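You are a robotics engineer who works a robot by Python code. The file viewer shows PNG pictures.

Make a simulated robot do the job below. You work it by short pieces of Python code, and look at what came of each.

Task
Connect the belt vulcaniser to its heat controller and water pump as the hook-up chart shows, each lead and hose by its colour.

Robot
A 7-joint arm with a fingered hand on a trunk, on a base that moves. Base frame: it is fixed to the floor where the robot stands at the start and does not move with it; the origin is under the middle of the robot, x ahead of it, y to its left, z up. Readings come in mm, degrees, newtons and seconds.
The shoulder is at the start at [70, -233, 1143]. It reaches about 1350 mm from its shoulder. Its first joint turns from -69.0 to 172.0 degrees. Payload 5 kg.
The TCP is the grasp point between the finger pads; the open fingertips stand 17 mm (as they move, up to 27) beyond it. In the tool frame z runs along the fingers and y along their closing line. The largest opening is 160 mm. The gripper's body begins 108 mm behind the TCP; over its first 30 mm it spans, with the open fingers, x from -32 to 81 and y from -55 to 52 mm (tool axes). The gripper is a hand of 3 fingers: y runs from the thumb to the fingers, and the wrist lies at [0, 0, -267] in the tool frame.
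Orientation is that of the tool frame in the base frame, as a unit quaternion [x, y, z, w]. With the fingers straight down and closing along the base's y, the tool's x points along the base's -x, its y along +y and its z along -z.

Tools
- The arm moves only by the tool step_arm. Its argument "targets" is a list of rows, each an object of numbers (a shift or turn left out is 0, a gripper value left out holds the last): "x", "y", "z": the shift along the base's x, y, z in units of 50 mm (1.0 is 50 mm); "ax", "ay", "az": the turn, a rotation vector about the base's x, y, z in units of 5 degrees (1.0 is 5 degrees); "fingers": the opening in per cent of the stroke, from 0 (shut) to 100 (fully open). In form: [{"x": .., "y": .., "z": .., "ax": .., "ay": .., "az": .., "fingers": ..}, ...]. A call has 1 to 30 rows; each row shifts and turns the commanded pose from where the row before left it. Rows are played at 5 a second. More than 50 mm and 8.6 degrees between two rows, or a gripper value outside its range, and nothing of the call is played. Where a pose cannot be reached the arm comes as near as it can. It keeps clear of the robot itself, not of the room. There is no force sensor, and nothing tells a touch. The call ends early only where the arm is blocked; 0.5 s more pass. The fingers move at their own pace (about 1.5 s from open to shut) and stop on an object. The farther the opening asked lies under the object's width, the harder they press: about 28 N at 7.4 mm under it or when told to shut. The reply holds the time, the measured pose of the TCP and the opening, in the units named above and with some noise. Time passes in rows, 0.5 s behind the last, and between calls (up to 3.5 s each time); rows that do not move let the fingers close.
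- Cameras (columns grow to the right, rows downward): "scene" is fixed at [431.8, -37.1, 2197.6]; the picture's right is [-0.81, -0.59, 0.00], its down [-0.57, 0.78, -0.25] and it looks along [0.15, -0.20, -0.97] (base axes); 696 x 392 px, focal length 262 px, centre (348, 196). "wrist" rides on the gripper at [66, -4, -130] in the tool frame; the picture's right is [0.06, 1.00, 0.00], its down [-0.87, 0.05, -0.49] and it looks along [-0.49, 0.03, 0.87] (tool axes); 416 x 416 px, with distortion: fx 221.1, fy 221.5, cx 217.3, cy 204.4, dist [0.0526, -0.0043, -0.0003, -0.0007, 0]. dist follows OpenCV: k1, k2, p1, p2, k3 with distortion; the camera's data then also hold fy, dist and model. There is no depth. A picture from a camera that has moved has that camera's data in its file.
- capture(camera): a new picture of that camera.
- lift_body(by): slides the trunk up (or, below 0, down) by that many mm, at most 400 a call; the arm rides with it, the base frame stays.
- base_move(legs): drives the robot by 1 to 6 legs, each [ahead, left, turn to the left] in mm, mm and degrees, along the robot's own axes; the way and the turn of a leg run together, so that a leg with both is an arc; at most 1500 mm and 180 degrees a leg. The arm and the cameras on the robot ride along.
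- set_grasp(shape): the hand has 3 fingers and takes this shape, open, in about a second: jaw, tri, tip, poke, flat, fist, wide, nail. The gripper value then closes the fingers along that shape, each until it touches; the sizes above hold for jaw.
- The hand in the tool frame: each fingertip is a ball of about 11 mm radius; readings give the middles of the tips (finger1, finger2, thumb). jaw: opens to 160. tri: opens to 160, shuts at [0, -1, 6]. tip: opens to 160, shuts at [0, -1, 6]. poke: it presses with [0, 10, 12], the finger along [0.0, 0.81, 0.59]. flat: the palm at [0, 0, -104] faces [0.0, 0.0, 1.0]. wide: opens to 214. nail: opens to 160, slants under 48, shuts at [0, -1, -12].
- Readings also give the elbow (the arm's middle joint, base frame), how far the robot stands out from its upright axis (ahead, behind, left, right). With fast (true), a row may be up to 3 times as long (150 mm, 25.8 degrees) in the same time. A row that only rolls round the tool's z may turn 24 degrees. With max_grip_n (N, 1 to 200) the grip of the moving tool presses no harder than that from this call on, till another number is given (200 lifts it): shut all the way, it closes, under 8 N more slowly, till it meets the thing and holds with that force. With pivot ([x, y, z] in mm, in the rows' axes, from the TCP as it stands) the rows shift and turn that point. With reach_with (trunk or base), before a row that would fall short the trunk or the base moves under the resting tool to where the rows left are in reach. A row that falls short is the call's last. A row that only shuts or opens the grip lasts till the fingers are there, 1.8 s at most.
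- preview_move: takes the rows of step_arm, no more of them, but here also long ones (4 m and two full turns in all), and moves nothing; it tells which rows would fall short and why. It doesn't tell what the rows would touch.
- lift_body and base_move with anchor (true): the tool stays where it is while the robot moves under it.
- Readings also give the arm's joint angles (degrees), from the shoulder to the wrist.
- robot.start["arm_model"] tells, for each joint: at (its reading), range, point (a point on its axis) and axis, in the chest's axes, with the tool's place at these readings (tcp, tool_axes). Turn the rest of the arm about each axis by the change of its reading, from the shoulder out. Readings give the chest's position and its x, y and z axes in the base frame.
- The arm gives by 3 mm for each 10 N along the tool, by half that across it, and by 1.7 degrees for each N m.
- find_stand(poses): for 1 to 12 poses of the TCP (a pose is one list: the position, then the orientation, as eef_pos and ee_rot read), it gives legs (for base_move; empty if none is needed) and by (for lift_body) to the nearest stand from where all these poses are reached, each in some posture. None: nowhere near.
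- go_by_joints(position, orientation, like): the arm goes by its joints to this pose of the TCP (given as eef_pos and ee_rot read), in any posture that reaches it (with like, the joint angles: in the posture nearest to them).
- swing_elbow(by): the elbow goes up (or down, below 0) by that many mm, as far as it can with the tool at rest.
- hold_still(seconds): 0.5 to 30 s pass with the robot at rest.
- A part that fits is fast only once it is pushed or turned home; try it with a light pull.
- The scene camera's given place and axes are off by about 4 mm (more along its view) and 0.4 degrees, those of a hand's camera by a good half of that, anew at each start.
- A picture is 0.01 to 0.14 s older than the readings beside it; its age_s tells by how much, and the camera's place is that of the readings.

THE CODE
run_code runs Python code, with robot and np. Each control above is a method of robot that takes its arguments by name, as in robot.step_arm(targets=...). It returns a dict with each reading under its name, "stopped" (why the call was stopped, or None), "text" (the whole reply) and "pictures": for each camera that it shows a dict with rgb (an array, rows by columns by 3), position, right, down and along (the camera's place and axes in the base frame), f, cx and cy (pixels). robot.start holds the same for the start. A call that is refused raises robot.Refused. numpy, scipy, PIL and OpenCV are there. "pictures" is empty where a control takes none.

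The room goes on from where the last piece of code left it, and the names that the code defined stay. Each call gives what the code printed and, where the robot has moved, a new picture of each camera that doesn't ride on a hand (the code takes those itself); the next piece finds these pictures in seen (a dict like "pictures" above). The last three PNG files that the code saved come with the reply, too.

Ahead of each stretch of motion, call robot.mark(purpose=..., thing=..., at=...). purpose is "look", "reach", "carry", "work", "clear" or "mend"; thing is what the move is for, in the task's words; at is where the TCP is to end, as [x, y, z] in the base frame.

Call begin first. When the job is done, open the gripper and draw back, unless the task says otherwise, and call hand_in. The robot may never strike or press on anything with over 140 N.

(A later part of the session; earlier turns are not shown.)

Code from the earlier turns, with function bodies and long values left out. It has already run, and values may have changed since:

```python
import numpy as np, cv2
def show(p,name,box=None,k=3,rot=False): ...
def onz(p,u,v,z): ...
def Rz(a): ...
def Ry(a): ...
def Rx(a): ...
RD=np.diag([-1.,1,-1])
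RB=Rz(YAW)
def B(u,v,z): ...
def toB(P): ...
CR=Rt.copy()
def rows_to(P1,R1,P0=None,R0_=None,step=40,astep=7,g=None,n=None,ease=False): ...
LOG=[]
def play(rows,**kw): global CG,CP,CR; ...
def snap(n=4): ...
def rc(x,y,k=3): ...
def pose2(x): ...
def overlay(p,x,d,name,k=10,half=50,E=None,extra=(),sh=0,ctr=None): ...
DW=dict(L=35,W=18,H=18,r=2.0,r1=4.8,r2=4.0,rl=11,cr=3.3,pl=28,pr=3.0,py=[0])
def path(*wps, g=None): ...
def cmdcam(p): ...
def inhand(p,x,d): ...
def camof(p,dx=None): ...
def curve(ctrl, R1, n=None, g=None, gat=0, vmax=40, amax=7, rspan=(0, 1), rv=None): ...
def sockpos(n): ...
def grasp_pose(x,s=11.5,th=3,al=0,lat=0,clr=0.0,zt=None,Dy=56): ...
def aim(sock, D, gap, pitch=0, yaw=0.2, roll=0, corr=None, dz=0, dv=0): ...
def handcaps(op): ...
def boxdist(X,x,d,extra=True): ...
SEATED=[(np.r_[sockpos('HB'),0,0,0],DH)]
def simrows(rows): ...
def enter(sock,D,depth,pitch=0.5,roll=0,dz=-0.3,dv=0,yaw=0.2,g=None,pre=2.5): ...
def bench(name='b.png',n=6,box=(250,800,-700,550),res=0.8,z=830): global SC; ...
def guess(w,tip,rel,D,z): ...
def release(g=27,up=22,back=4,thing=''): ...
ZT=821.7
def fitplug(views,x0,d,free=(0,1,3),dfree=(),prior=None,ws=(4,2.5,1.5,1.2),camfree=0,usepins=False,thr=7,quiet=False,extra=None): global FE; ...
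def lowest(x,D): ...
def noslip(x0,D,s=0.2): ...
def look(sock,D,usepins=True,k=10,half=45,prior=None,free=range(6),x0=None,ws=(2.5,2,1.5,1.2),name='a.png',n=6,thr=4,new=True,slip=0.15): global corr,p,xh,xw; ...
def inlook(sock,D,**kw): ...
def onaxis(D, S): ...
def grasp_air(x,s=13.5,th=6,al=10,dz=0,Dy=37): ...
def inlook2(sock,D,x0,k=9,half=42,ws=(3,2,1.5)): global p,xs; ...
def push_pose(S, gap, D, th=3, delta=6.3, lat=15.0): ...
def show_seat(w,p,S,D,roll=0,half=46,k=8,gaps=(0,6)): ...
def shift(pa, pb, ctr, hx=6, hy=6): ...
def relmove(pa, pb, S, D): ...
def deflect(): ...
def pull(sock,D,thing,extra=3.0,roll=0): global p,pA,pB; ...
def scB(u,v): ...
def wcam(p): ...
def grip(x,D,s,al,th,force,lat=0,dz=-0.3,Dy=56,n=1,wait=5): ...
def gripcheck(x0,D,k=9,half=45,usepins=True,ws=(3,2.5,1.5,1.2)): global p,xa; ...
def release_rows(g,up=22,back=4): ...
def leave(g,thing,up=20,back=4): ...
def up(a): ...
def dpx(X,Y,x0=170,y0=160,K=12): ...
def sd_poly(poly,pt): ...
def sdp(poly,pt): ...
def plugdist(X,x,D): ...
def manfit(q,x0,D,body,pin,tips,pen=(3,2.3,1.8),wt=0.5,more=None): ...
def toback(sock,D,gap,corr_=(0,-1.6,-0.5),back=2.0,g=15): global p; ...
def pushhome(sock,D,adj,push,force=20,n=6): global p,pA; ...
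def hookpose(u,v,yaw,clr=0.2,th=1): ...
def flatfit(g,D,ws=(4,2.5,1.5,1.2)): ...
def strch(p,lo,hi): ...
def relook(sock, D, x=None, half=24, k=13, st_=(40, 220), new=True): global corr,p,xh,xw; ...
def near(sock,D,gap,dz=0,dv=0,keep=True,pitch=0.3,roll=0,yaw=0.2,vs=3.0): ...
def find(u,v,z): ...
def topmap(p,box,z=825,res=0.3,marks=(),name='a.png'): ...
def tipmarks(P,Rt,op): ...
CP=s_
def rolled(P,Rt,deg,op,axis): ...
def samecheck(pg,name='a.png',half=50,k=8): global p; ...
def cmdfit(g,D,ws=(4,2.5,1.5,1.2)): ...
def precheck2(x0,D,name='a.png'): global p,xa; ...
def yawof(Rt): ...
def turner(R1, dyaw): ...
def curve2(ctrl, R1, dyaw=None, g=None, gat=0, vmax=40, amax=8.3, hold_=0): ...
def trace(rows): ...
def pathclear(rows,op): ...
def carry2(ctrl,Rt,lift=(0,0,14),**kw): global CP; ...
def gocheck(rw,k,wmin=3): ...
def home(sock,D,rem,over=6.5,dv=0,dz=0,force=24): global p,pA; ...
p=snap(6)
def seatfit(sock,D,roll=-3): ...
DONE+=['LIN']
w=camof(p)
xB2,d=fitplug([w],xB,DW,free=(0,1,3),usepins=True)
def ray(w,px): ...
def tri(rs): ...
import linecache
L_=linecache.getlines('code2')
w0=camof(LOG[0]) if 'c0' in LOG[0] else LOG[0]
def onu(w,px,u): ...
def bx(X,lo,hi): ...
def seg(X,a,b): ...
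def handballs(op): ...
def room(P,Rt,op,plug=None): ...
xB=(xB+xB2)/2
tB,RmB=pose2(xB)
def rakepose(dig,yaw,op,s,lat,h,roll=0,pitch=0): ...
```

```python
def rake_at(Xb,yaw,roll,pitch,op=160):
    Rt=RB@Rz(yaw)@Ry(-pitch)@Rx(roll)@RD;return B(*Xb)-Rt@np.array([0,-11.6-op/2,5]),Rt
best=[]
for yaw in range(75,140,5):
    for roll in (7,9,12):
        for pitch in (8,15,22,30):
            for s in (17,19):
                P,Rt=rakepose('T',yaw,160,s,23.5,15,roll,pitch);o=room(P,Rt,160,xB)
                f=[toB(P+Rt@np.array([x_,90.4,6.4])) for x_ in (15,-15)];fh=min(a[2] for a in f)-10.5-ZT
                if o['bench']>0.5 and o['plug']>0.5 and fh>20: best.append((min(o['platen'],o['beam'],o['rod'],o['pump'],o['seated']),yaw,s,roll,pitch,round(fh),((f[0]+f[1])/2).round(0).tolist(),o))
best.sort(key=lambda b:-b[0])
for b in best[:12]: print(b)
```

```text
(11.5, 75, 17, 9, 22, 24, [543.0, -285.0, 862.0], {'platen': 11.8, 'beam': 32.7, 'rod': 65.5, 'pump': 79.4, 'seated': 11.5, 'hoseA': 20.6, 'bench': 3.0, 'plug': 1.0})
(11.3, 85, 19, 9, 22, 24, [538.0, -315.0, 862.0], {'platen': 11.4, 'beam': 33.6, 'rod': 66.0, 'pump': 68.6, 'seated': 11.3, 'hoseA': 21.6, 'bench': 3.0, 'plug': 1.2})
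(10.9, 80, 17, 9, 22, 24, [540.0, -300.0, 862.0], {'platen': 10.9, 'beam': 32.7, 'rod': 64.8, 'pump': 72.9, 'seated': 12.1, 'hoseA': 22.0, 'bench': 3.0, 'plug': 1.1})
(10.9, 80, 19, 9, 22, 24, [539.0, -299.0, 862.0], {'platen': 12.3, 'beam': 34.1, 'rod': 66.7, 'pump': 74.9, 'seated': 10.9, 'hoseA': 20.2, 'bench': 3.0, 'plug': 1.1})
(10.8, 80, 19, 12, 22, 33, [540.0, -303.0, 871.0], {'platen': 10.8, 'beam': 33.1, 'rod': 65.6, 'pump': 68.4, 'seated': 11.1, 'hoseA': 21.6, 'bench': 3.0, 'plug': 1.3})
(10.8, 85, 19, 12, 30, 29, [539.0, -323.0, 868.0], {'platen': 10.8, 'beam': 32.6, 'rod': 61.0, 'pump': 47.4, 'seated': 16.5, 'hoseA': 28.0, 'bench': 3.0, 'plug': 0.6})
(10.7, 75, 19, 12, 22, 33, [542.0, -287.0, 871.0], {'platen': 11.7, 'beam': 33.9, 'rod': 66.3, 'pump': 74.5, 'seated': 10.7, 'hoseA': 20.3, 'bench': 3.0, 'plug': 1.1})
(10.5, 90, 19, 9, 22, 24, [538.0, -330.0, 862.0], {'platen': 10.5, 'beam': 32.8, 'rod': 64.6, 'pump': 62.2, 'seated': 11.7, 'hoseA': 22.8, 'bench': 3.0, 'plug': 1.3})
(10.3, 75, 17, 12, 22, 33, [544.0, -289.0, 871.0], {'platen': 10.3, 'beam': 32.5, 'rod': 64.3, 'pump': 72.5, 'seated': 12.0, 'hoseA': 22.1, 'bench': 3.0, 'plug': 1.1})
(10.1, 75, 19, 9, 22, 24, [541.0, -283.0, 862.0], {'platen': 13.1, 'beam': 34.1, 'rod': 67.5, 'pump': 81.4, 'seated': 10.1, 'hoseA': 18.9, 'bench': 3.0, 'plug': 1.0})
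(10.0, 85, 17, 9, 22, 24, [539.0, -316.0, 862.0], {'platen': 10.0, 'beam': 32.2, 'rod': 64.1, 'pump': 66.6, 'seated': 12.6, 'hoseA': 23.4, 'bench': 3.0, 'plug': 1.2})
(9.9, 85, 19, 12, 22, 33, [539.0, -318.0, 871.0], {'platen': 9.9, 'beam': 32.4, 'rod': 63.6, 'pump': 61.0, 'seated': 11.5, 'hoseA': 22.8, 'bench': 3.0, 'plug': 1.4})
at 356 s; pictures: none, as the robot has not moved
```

```python
Pk,Rk=rakepose('T',90,160,19,23.5,15,12,22);Tk=toB(Pk+Rk@np.array([0,-91.6,5]));print(Tk,toB(Pk))
ERR=B(-1,2.5,0)
W0=rake_at((700,-352,905),90,12,22)[0];W1=rake_at((714,-330,858),90,12,22)[0]
for a,b in ((W0,W1),(W1,Pk)):
    for t_ in (0,0.25,0.5,0.75,1): print(room(a+(b-a)*t_,Rk,160,xB))
leave(15,'blue hose at LOWER IN',up=28,back=10)
rw=curve2([CP+B(-70,0,45),W0+B(-15,-10,65),W0-ERR,W1-ERR],Rk,g=100,gat=3,vmax=30,hold_=1)
tr=trace(rw);print(len(rw))
for i,(P_,R_) in enumerate(tr):
    o=room(P_,R_,24 if i<3 else 160);print(i,toB(P_).round(0),round(yawof(R_)),min(o['platen'],o['beam']),o['seated'],o['hoseA'],o['bench'])
print(robot.preview_move(targets=rw)['text'])
```

```text
[ 717.91 -320.08  836.7 ] [ 629.35 -329.05  858.89]
{'platen': 25.6, 'beam': 60.5, 'rod': 66.5, 'pump': 56.8, 'seated': 30.6, 'hoseA': 38.0, 'bench': 71.3, 'plug': 53.7}
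{'platen': 21.0, 'beam': 52.5, 'rod': 64.7, 'pump': 52.6, 'seated': 24.3, 'hoseA': 30.6, 'bench': 59.5, 'plug': 41.9}
{'platen': 17.2, 'beam': 46.0, 'rod': 63.3, 'pump': 50.8, 'seated': 18.8, 'hoseA': 26.3, 'bench': 47.8, 'plug': 30.1}
{'platen': 13.7, 'beam': 41.5, 'rod': 62.4, 'pump': 51.1, 'seated': 15.6, 'hoseA': 26.0, 'bench': 36.0, 'plug': 18.4}
{'platen': 10.2, 'beam': 36.3, 'rod': 61.2, 'pump': 52.1, 'seated': 14.6, 'hoseA': 25.4, 'bench': 24.3, 'plug': 7.3}
{'platen': 10.2, 'beam': 36.3, 'rod': 61.2, 'pump': 52.1, 'seated': 14.6, 'hoseA': 25.4, 'bench': 24.3, 'plug': 7.3}
{'platen': 9.2, 'beam': 34.7, 'rod': 61.1, 'pump': 53.2, 'seated': 12.9, 'hoseA': 25.0, 'bench': 19.0, 'plug': 3.2}
{'platen': 8.4, 'beam': 33.6, 'rod': 61.0, 'pump': 54.4, 'seated': 12.4, 'hoseA': 24.7, 'bench': 13.6, 'plug': 0.7}
{'platen': 8.7, 'beam': 32.6, 'rod': 61.1, 'pump': 55.4, 'seated': 12.0, 'hoseA': 24.2, 'bench': 8.3, 'plug': 0.6}
{'platen': 8.9, 'beam': 31.6, 'rod': 61.2, 'pump': 53.6, 'seated': 11.7, 'hoseA': 23.8, 'bench': 3.0, 'plug': 1.5}
t 358.2 stopped None B [ 700.58 -231.83  926.6 ] w 24.6 q [84.4, 57.5, -110.9, 87.2, -62.2, -4.3, 33.2] elbB [ 369. -454. 1479.]
   err B [-0.64  4.36  1.69] rot [-0.23 -0.15  0.37] chest [-81.9, 181.5, 1523.1]
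14
0 [ 693. -237.  930.] 7 22.1 16.8 40.9 90.2
1 [ 683. -240.  937.] 11 31.6 24.9 44.0 96.8
2 [ 671. -246.  944.] 19 37.6 38.4 47.8 104.3
3 [ 658. -256.  951.] 27 26.6 40.0 50.1 108.9
4 [ 646. -270.  958.] 34 28.2 47.8 57.8 113.4
5 [ 635. -286.  962.] 42 29.8 55.2 65.0 116.0
6 [ 625. -305.  963.] 49 32.6 61.2 70.8 115.5
7 [ 618. -324.  959.] 57 36.0 64.7 73.9 110.3
8 [ 614. -341.  949.] 64 37.5 63.0 71.8 98.4
9 [ 614. -351.  932.] 71 32.4 53.6 61.6 80.1
10 [ 617. -352.  915.] 79 22.7 40.3 47.0 61.2
11 [ 621. -349.  900.] 86 15.5 24.9 33.4 45.0
12 [ 624. -345.  888.] 90 11.6 17.5 28.5 32.6
13 [ 626. -341.  880.] 90 9.2 17.1 28.1 24.3
every row is in reach
fingertips at the last pose, as now bent (base frame): [[438.0, -543.0, 874.0], [449.0, -517.0, 886.0], [488.0, -543.0, 872.0]]
at 358 s; pictures: scene
```

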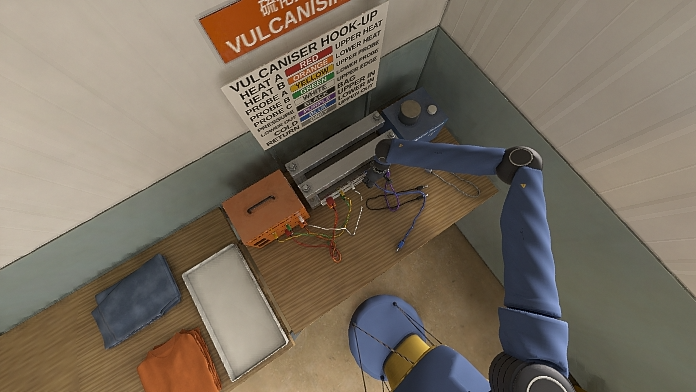

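```python
robot.mark(purpose='reach',thing='free purple hose plug under the platen',at=Pk.tolist())
r=play(rw);print(r['fingertips'])
p=snap(6);show(p,'b.png',k=3,rot=True)
tp=np.array(r['fingertips'])@p['R'].T+p['pos'];print(toB(tp).round(1),room(p['pos'],p['R'],160,xB))
topmap(p,(600,760,-420,-260),z=839,res=0.2,marks=[(tp[2],11.7),(B(*Tk),11.7)])
```

```text
t 361.4 stopped None B [ 625.93 -337.74  882.1 ] w 158.8 q [84.3, 62.0, -123.1, 72.2, -54.9, 32.6, -69.0] elbB [ 335. -488. 1476.]
   err B [-0.51  3.73  1.91] rot [-0.04 -0.18  0.27] chest [-82.3, 180.2, 1523.9]
[[15.3, 89.4, 6.9], [-15.6, 91.4, 5.7], [0.4, -92.2, 5.4]]
   cam in tool(meas) [  67.62   -3.08 -128.62]  (cmd) [  63.19   -2.72 -129.01]
[[ 537.1 -356.8  887.1]
 [ 535.2 -328.7  900.1]
 [ 715.  -328.6  859.5]] {'platen': 9.7, 'beam': 36.2, 'rod': 61.3, 'pump': 53.0, 'seated': 12.6, 'hoseA': 23.9, 'bench': 26.5, 'plug': 9.8}
at 361 s; pictures: scene, b.png, a.png
```

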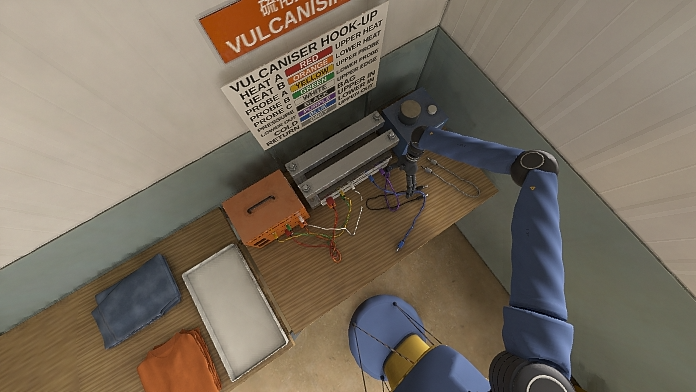

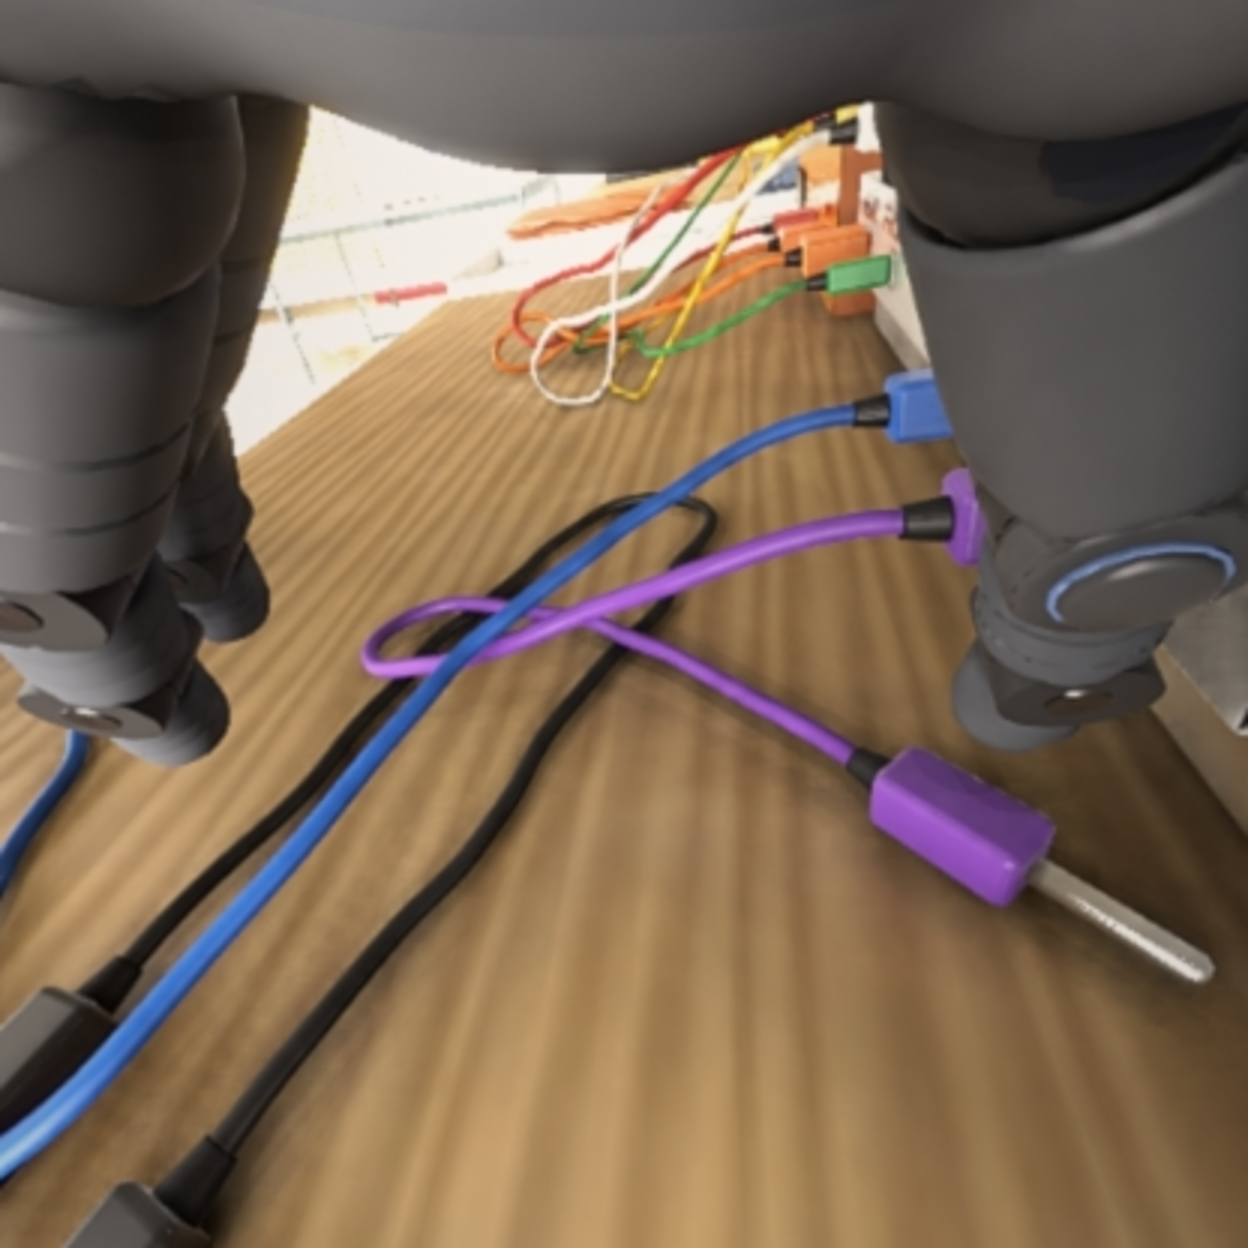

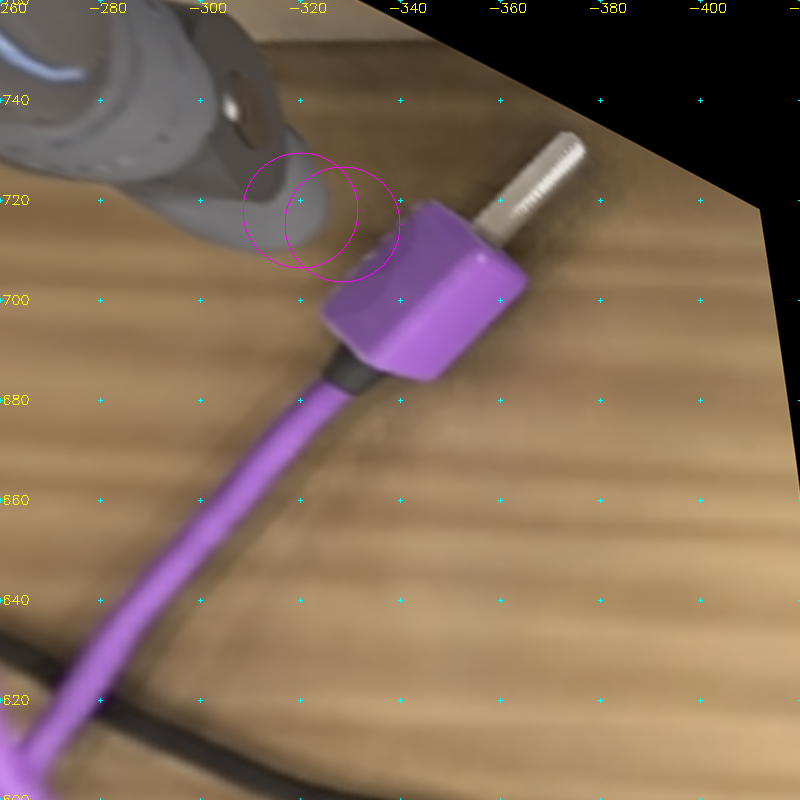

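```python
pside=p
T0=toB(tp[2]);d1=B(*(np.array([718,-321.5,850])-T0));d2=B(*(np.array([718,-319.8,835.6])-T0));d3=d2+B(-47,-57,0)
robot.mark(purpose='work',thing='slide the free purple plug out from under the platen',at=(CP+d3).tolist())
r=play(path((CP+d1,CR,2),(CP+d2,CR,2),(CP+d3,CR,8)))
p=snap(6);show(p,'b.png',k=2,rot=True)
tp=np.array(r['fingertips'])@p['R'].T+p['pos'];print(toB(tp).round(1))
topmap(p,(520,760,-500,-260),z=830,res=0.25,marks=[(tp[2],11.7)])
```

```text
t 364.2 stopped None B [ 582.82 -387.6   858.  ] w 158.8 q [81.8, 66.0, -123.3, 72.8, -53.3, 32.0, -72.4] elbB [ 304. -514. 1465.]
   err B [0.4  2.12 1.75] rot [ 0.03 -0.21  0.09] chest [-82.7, 180.3, 1523.5]
   cam in tool(meas) [  65.36   -3.34 -127.98]  (cmd) [  62.72   -3.39 -128.9 ]
[[ 494.  -406.4  862.9]
 [ 492.2 -378.3  876. ]
 [ 672.  -378.7  835.5]]
at 364 s; pictures: scene, b.png, a.png
```

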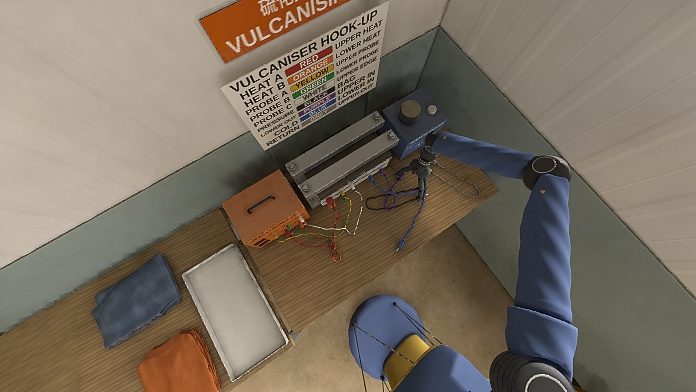

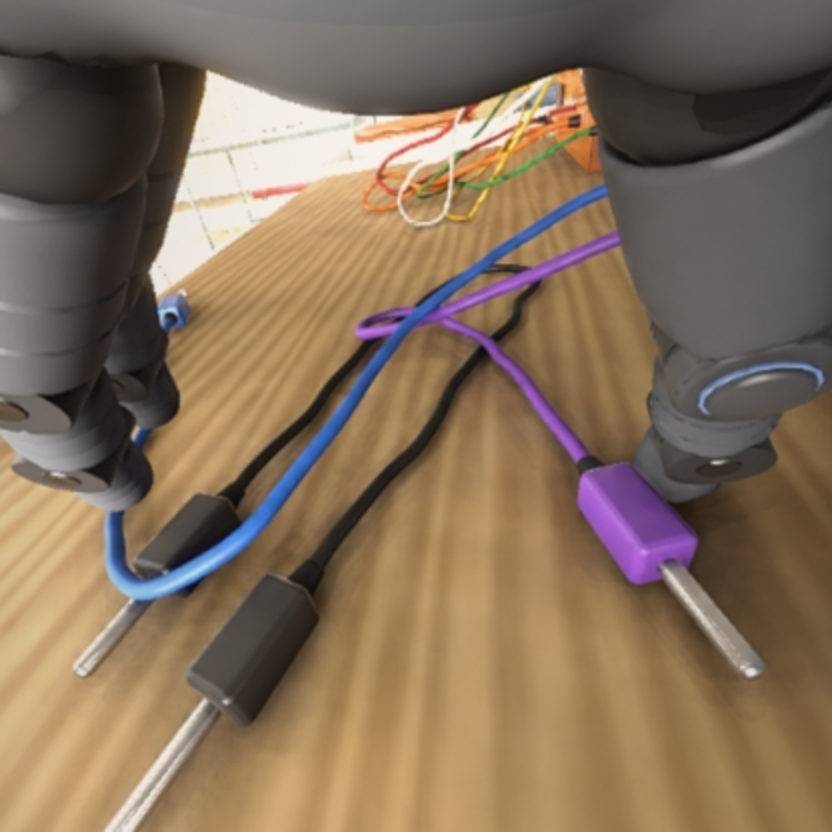

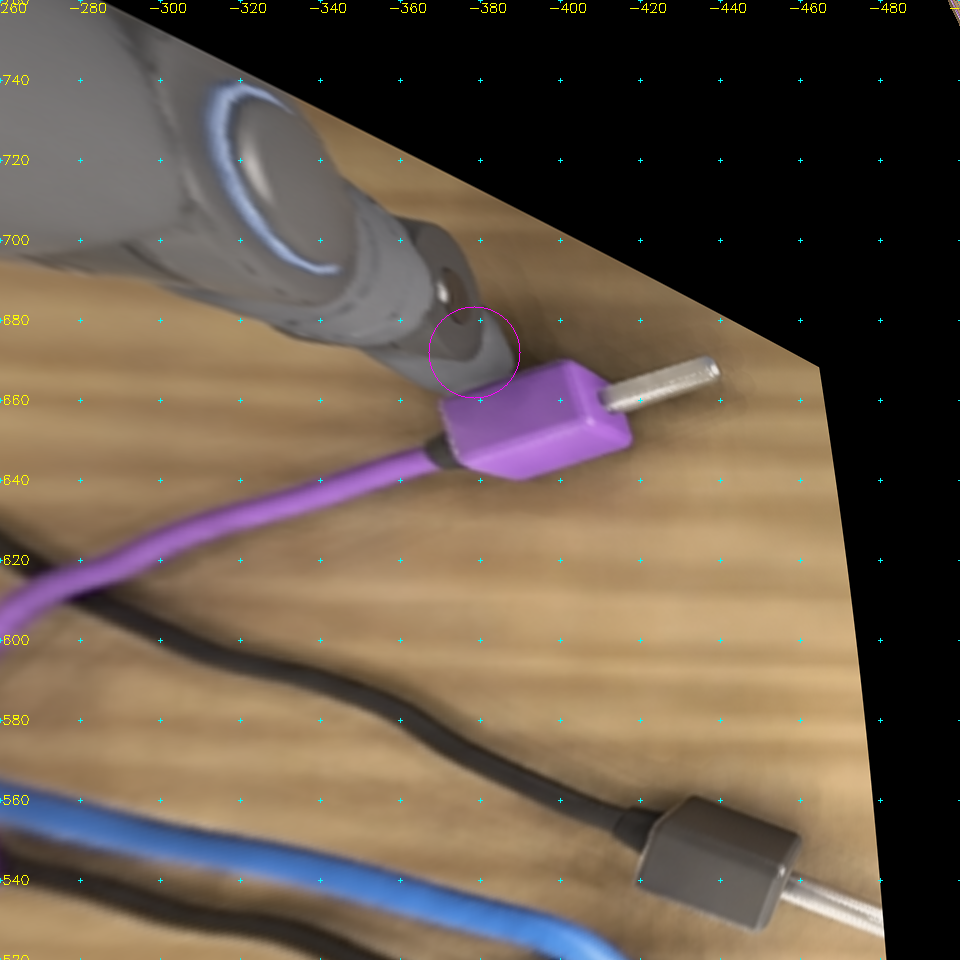

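```python
w=wcam(p);xB,d=fitplug([w],[659.5,-410,830.6,-73,0,0],DW,free=(0,1,3),usepins=True);overlay(w,xB,DW,'b.png',6,70,FE[0][0])
xK1,d=fitplug([w],[540.5,-455,830.6,-111,0,0],DW,free=(0,1,3),usepins=True);overlay(w,xK1,DW,'c.png',6,70,FE[0][0])
Pg,Rg=grasp_pose(xB,s=12.5,al=8,th=3,clr=0,Dy=38);print(room(Pg,Rg,26,xB))
Ppre=Pg+[0,0,36]+B(1.5,-3,0)
rw=rows_to(CP+B(4,2,6),CR,n=1)+rows_to(CP+B(2,0,30),CR,n=1)
s_=CP.copy();CP=CP+B(6,2,36)
try: rw+=curve2([CP+B(0,0,40),Ppre+B(-10,0,50),Ppre],Rg,dyaw=(yawof(Rg)-yawof(CR)),g=16,gat=0,vmax=30,amax=8.4)
finally: CP=s_
for i,(P_,R_) in enumerate(trace(rw)):
    o=room(P_,R_,np.interp(i,[1,10],[160,26]));print(i,toB(P_).round(0),round(yawof(R_)),min(o['platen'],o['beam'],o['pump']),o['seated'],o['hoseA'],o['bench'])
print(robot.preview_move(targets=rw)['text'])
```

```text
fit [ 659.26 -411.54  830.6   -71.91    0.      0.  ] {} rms 0.22 n 254 sd [0.04 0.06 0.12]
fit [ 540.18 -454.42  830.6  -111.03    0.      0.  ] {} rms 0.16 n 278 sd [0.09 0.22 0.13]
{'platen': 26.8, 'beam': 49.0, 'rod': 58.9, 'pump': 66.7, 'seated': 25.2, 'hoseA': 28.6, 'bench': -0.4, 'plug': 3.9}
0 [ 586. -388.  862.] 90 59.9 71.0 71.8 6.4
1 [ 588. -388.  892.] 90 55.9 62.8 63.5 36.4
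2 [ 588. -388.  895.] 86 65.0 71.6 70.0 40.8
3 [ 589. -388.  898.] 78 67.7 84.4 80.9 46.1
4 [ 590. -388.  902.] 70 70.5 95.6 90.0 51.9
5 [ 591. -388.  906.] 62 74.8 104.6 86.8 57.9
6 [ 594. -388.  910.] 54 79.8 111.6 80.7 63.7
7 [ 597. -388.  914.] 46 84.6 116.4 75.3 69.0
8 [ 602. -389.  917.] 38 88.8 103.6 70.8 73.1
9 [ 608. -389.  918.] 30 93.4 92.7 67.7 75.8
10 [ 614. -389.  918.] 22 97.5 85.1 66.7 76.8
11 [ 620. -390.  917.] 14 98.9 78.2 63.4 75.6
12 [ 626. -390.  914.] 6 89.8 72.4 60.7 73.4
13 [ 631. -390.  911.] -3 81.6 66.4 58.6 70.4
14 [ 636. -390.  907.] -11 71.8 59.7 55.7 66.7
15 [ 640. -390.  903.] -19 62.0 54.7 49.5 62.6
16 [ 643. -391.  898.] -27 51.0 51.3 43.8 58.2
17 [ 646. -391.  893.] -35 41.3 48.4 40.4 53.6
18 [ 648. -391.  889.] -43 33.6 43.4 38.9 49.1
19 [ 649. -391.  885.] -51 28.7 39.9 39.1 45.0
20 [ 651. -391.  881.] -59 27.3 38.1 40.9 41.2
21 [ 651. -391.  878.] -64 27.9 37.7 42.1 38.1
22 [ 652. -391.  875.] -64 27.5 36.8 41.5 35.6
every row is in reach
fingertips at the last pose, as now bent (base frame): [[560.0, -571.0, 869.0], [563.0, -601.0, 870.0], [380.0, -603.0, 872.0]]
at 364 s; pictures: scene, b.png, c.png
```

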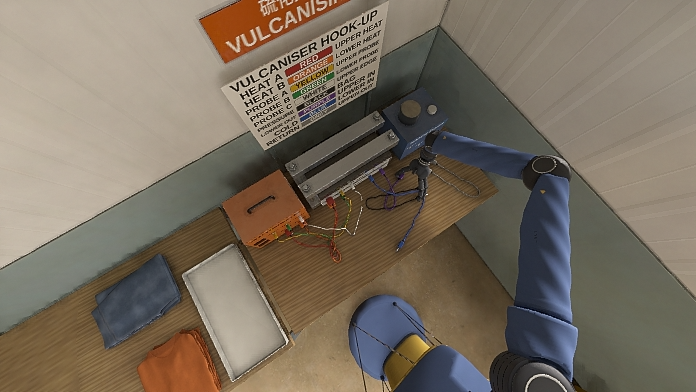

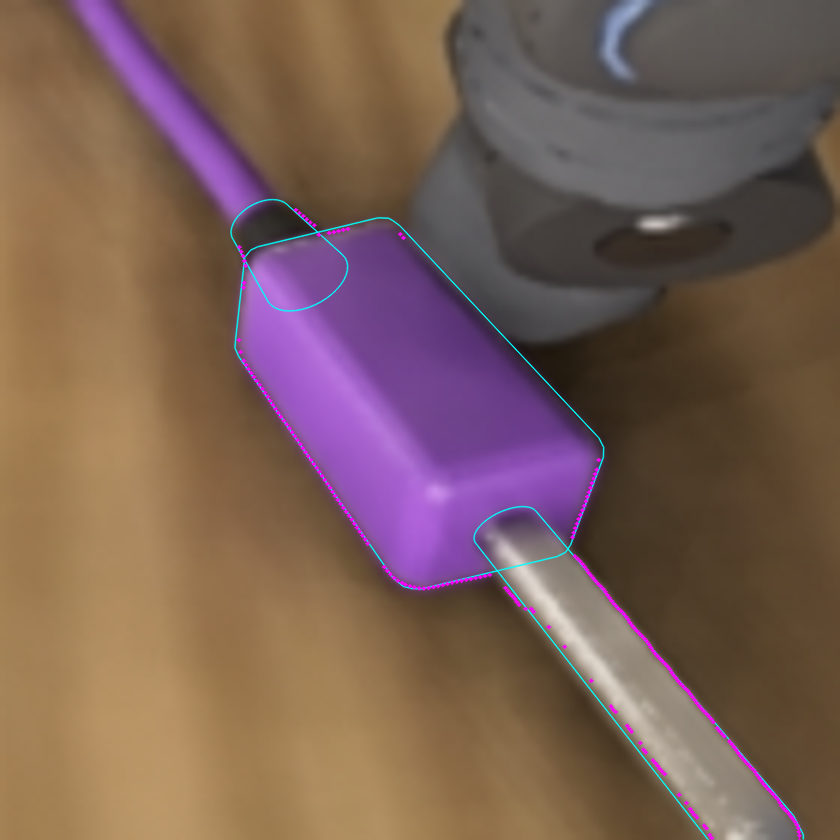

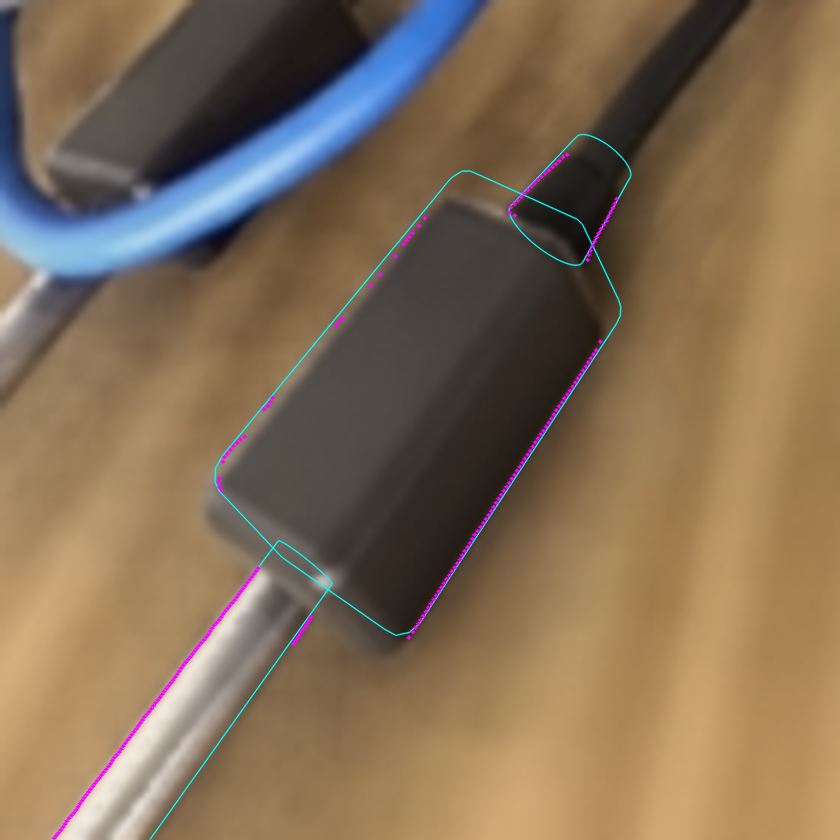

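```python
robot.mark(purpose='reach',thing='free purple hose plug',at=Pg.tolist())
r=play(rw)
p=snap(6);xa=cmdfit(xB+[1,-3,0,0,0,0],DW);inhand(p,xa,DW);overlay(cmdcam(p),xa,DW,'a.png',8,55,FE[0][0]);print(xa)
```

```text
t 369.1 stopped None B [ 652.13 -388.12  875.5 ] w 26.7 q [74.5, 66.4, -103.0, 82.2, -62.9, -5.6, 90.7] elbB [ 300. -515. 1443.]
   err B [0.2  2.78 0.09] rot [ 0.11  0.53 -0.11] chest [-83.2, 179.8, 1520.3]
   cam in tool(meas) [  66.66   -3.74 -129.67]  (cmd) [  68.31   -1.26 -130.3 ]
fit [ 659.12 -413.97  830.35  -73.42    0.      0.  ] {} rms 0.21 n 195 sd [0.08 0.11 0.19]
   tips in plug frame [[-42.5, 20.2, 38.2], [-12.3, 24.8, 40.3], [-19.6, -24.9, 40.5]]
[ 659.12 -413.97  830.35  -73.42    0.      0.  ]
at 369 s; pictures: scene, a.png
```

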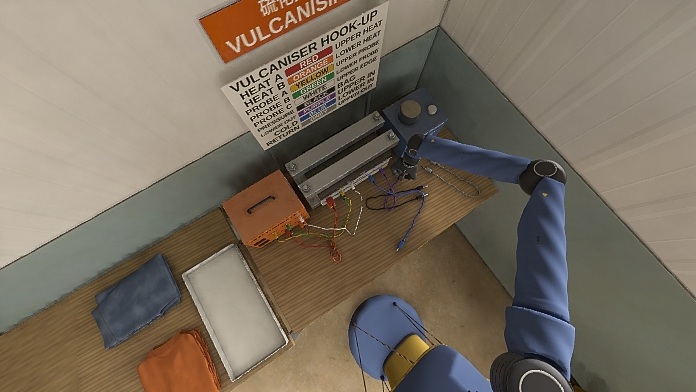

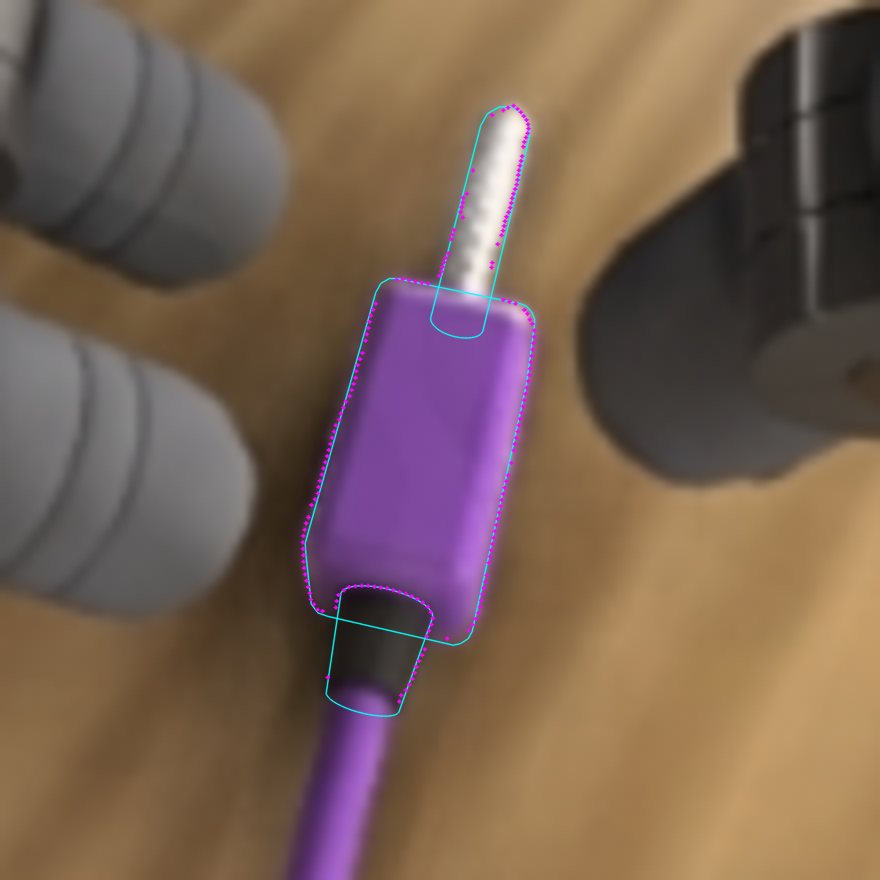

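```python
Pg,Rg=grasp_pose(xa,s=12.6,al=8,th=3,clr=1.0,Dy=38)
rw=curve([Pg+[0,0,22],Pg],Rg,vmax=14);r=play(rw)
precheck2(xa,DW);print(xa)
```

```text
t 370.4 stopped None B [ 650.83 -386.69  840.3 ] w 26.7 q [71.4, 64.8, -102.9, 79.8, -60.1, -5.8, 91.1] elbB [ 305. -503. 1427.]
   err B [-0.06  3.32 -0.11] rot [0.12 0.51 0.34] chest [-83.1, 179.8, 1520.4]
   cam in tool(meas) [  66.69   -4.82 -129.56]  (cmd) [  68.98   -3.03 -130.02]
fit [ 659.22 -413.59  830.61  -73.8     0.      0.  ] {} rms 0.24 n 250 sd [0.06 0.1  0.15]
   tips in plug frame [[-42.9, 19.5, 3.0], [-12.6, 23.4, 5.1], [-20.9, -26.1, 5.2]]
[ 659.22 -413.59  830.61  -73.8     0.      0.  ]
at 370 s; pictures: scene, a.png
```

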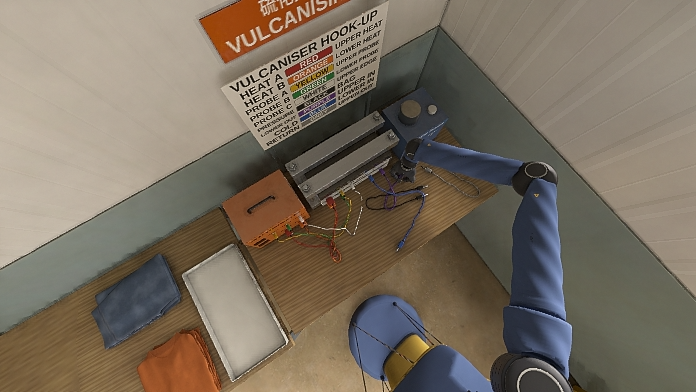

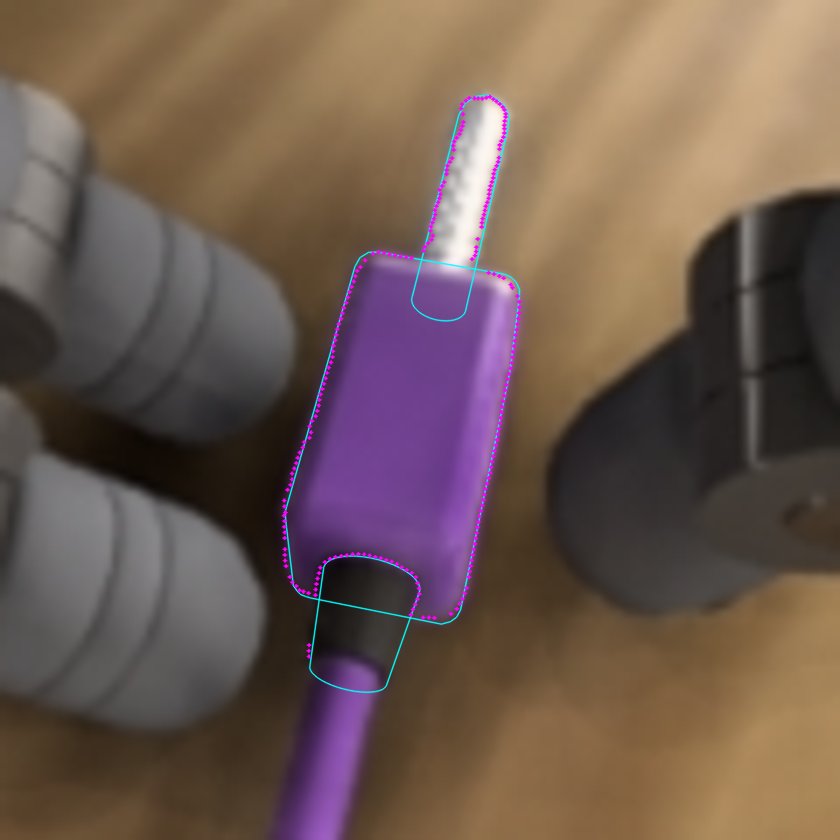

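```python
grip(xa,DW,s=12.6,al=8,th=3,force=15,dz=-1.5,Dy=38)
gripcheck(xa,DW);pg=p
```

```text
adjust [ 0.25  0.43 -1.5 ] 0.4
t 372.2 stopped None B [ 650.4  -386.96  839.7 ] w 11.4 q [71.7, 64.5, -103.8, 79.4, -59.6, -5.4, 91.6] elbB [ 309. -503. 1431.]
   err B [-0.74  2.62  0.79] rot [0.07 0.64 0.07] chest [-83.3, 181.0, 1521.9]
[[14.8, 15.0, 6.2], [-14.6, 17.4, 6.5], [0.0, -17.1, 4.9]]
   cam in tool(meas) [  67.07   -4.74 -129.67]  (cmd) [  68.98   -3.22 -131.02]
fit [ 659.24 -413.95  830.05  -73.67    0.17   -2.43] {} rms 0.21 n 167 sd [0.1  0.19 0.31 0.18 0.42 0.82]
   tips in plug frame [[-42.0, 11.8, 2.4], [-13.3, 18.2, 3.8], [-23.1, -18.0, 3.4]]
at 372 s; pictures: scene, a.png
```

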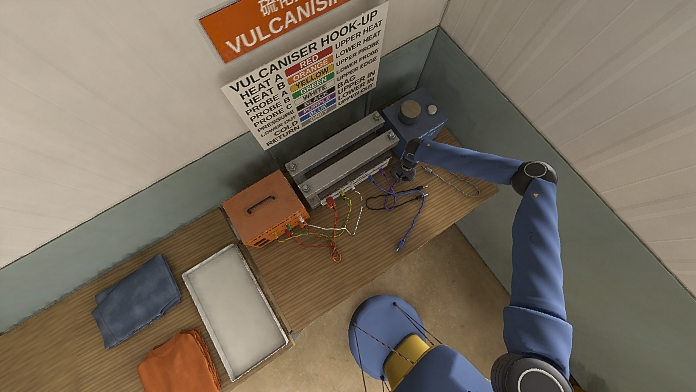

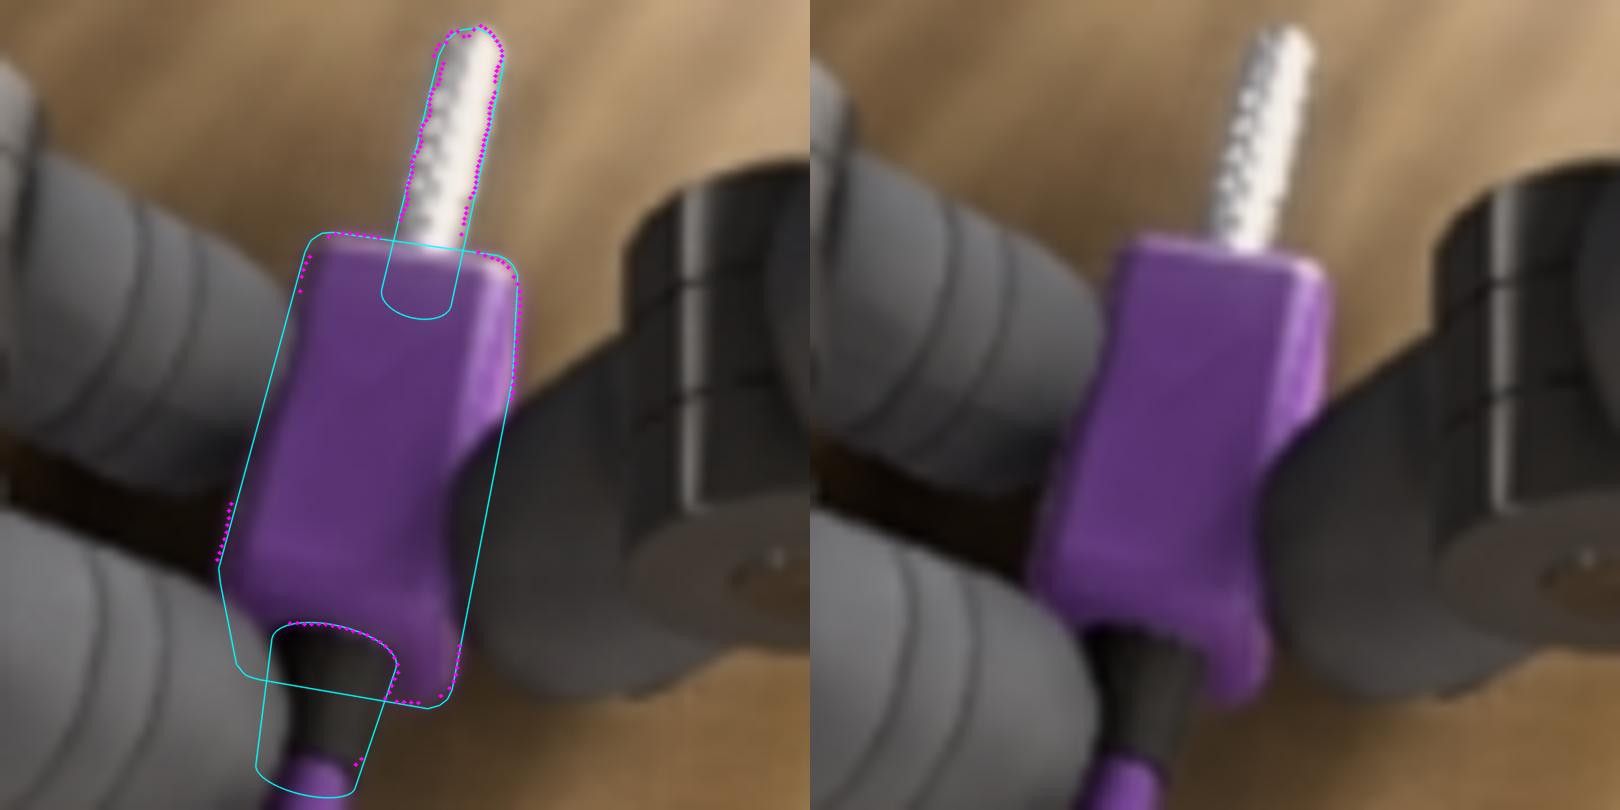

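```python
P1,R1=aim('UIN',DW,8,pitch=0.2,roll=-2.4,corr=np.array([-0.8,2.5,0.4,0,0,0]),dz=0.6)
rw=carry2([B(630,-385,930),B(620,-330,975),P1+B(-55,0,3),P1],R1,vmax=24,hold_=0)
print(len(rw),toB(P1),[min(list(room(a,b,12).values())[:6]) for a,b in trace(rw)])
robot.mark(purpose='carry',thing='purple hose to UPPER IN',at=P1.tolist())
if gocheck(rw,3):
    look('UIN',DW,k=9,half=50);show(p,'b.png',k=2,rot=True)
```

```text
15 [ 675.57 -254.92  960.89] [29.8, 30.0, 30.6, 31.7, 33.3, 38.4, 44.9, 49.7, 52.8, 56.9, 64.4, 66.7, 59.7, 50.2, 39.5]
t 373.1 stopped None B [ 650.34 -386.23  853.4 ] w 11.3 q [72.5, 65.3, -103.3, 80.5, -60.9, -5.6, 91.8] elbB [ 305. -508. 1432.]
   err B [-0.81  3.35  0.49] rot [0.02 0.53 0.07] chest [-83.4, 180.9, 1521.9]
[[14.8, 15.0, 6.2], [-14.6, 17.4, 6.5], [-0.4, -15.7, 5.5]]
t 376.0 stopped None B [ 676.2  -250.72  962.1 ] w 8.7 q [84.7, 62.3, -106.6, 92.5, -66.7, -5.8, 32.3] elbB [ 339. -488. 1486.]
   err B [0.63 4.2  1.21] rot [-0.34  0.11 -0.03] chest [-82.5, 181.4, 1520.1]
[[15.3, 5.9, 2.0], [-15.0, 16.8, 7.4], [-0.2, -10.3, 1.9]]
   cam in tool(meas) [  66.77   -4.71 -129.33]  (cmd) [  65.15    0.11 -130.7 ]
fit [ 700.24 -253.81  956.15   -3.7    -8.35    0.42] {} rms 0.16 n 45 sd [0.21 0.29 0.58 0.86 1.03 3.94]
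   tips in plug frame [[-40.4, -0.1, -4.0], [-12.5, 16.8, -4.0], [-22.3, -12.7, -0.2]]
   moved in hand [-1.    0.1   4.11 -3.9  -8.55  2.82] tip [-1.38 -1.92 -0.36]
   holes seen [] [0. 0. 0. 0. 0. 0.]
   world plug [ 700.91 -249.97  956.81   -3.76   -8.48    0.13] tip-sock [-7.92 -0.61  0.44] face-sock [-37.53   1.33   4.86]
at 376 s; pictures: scene, a.png, b.png
```

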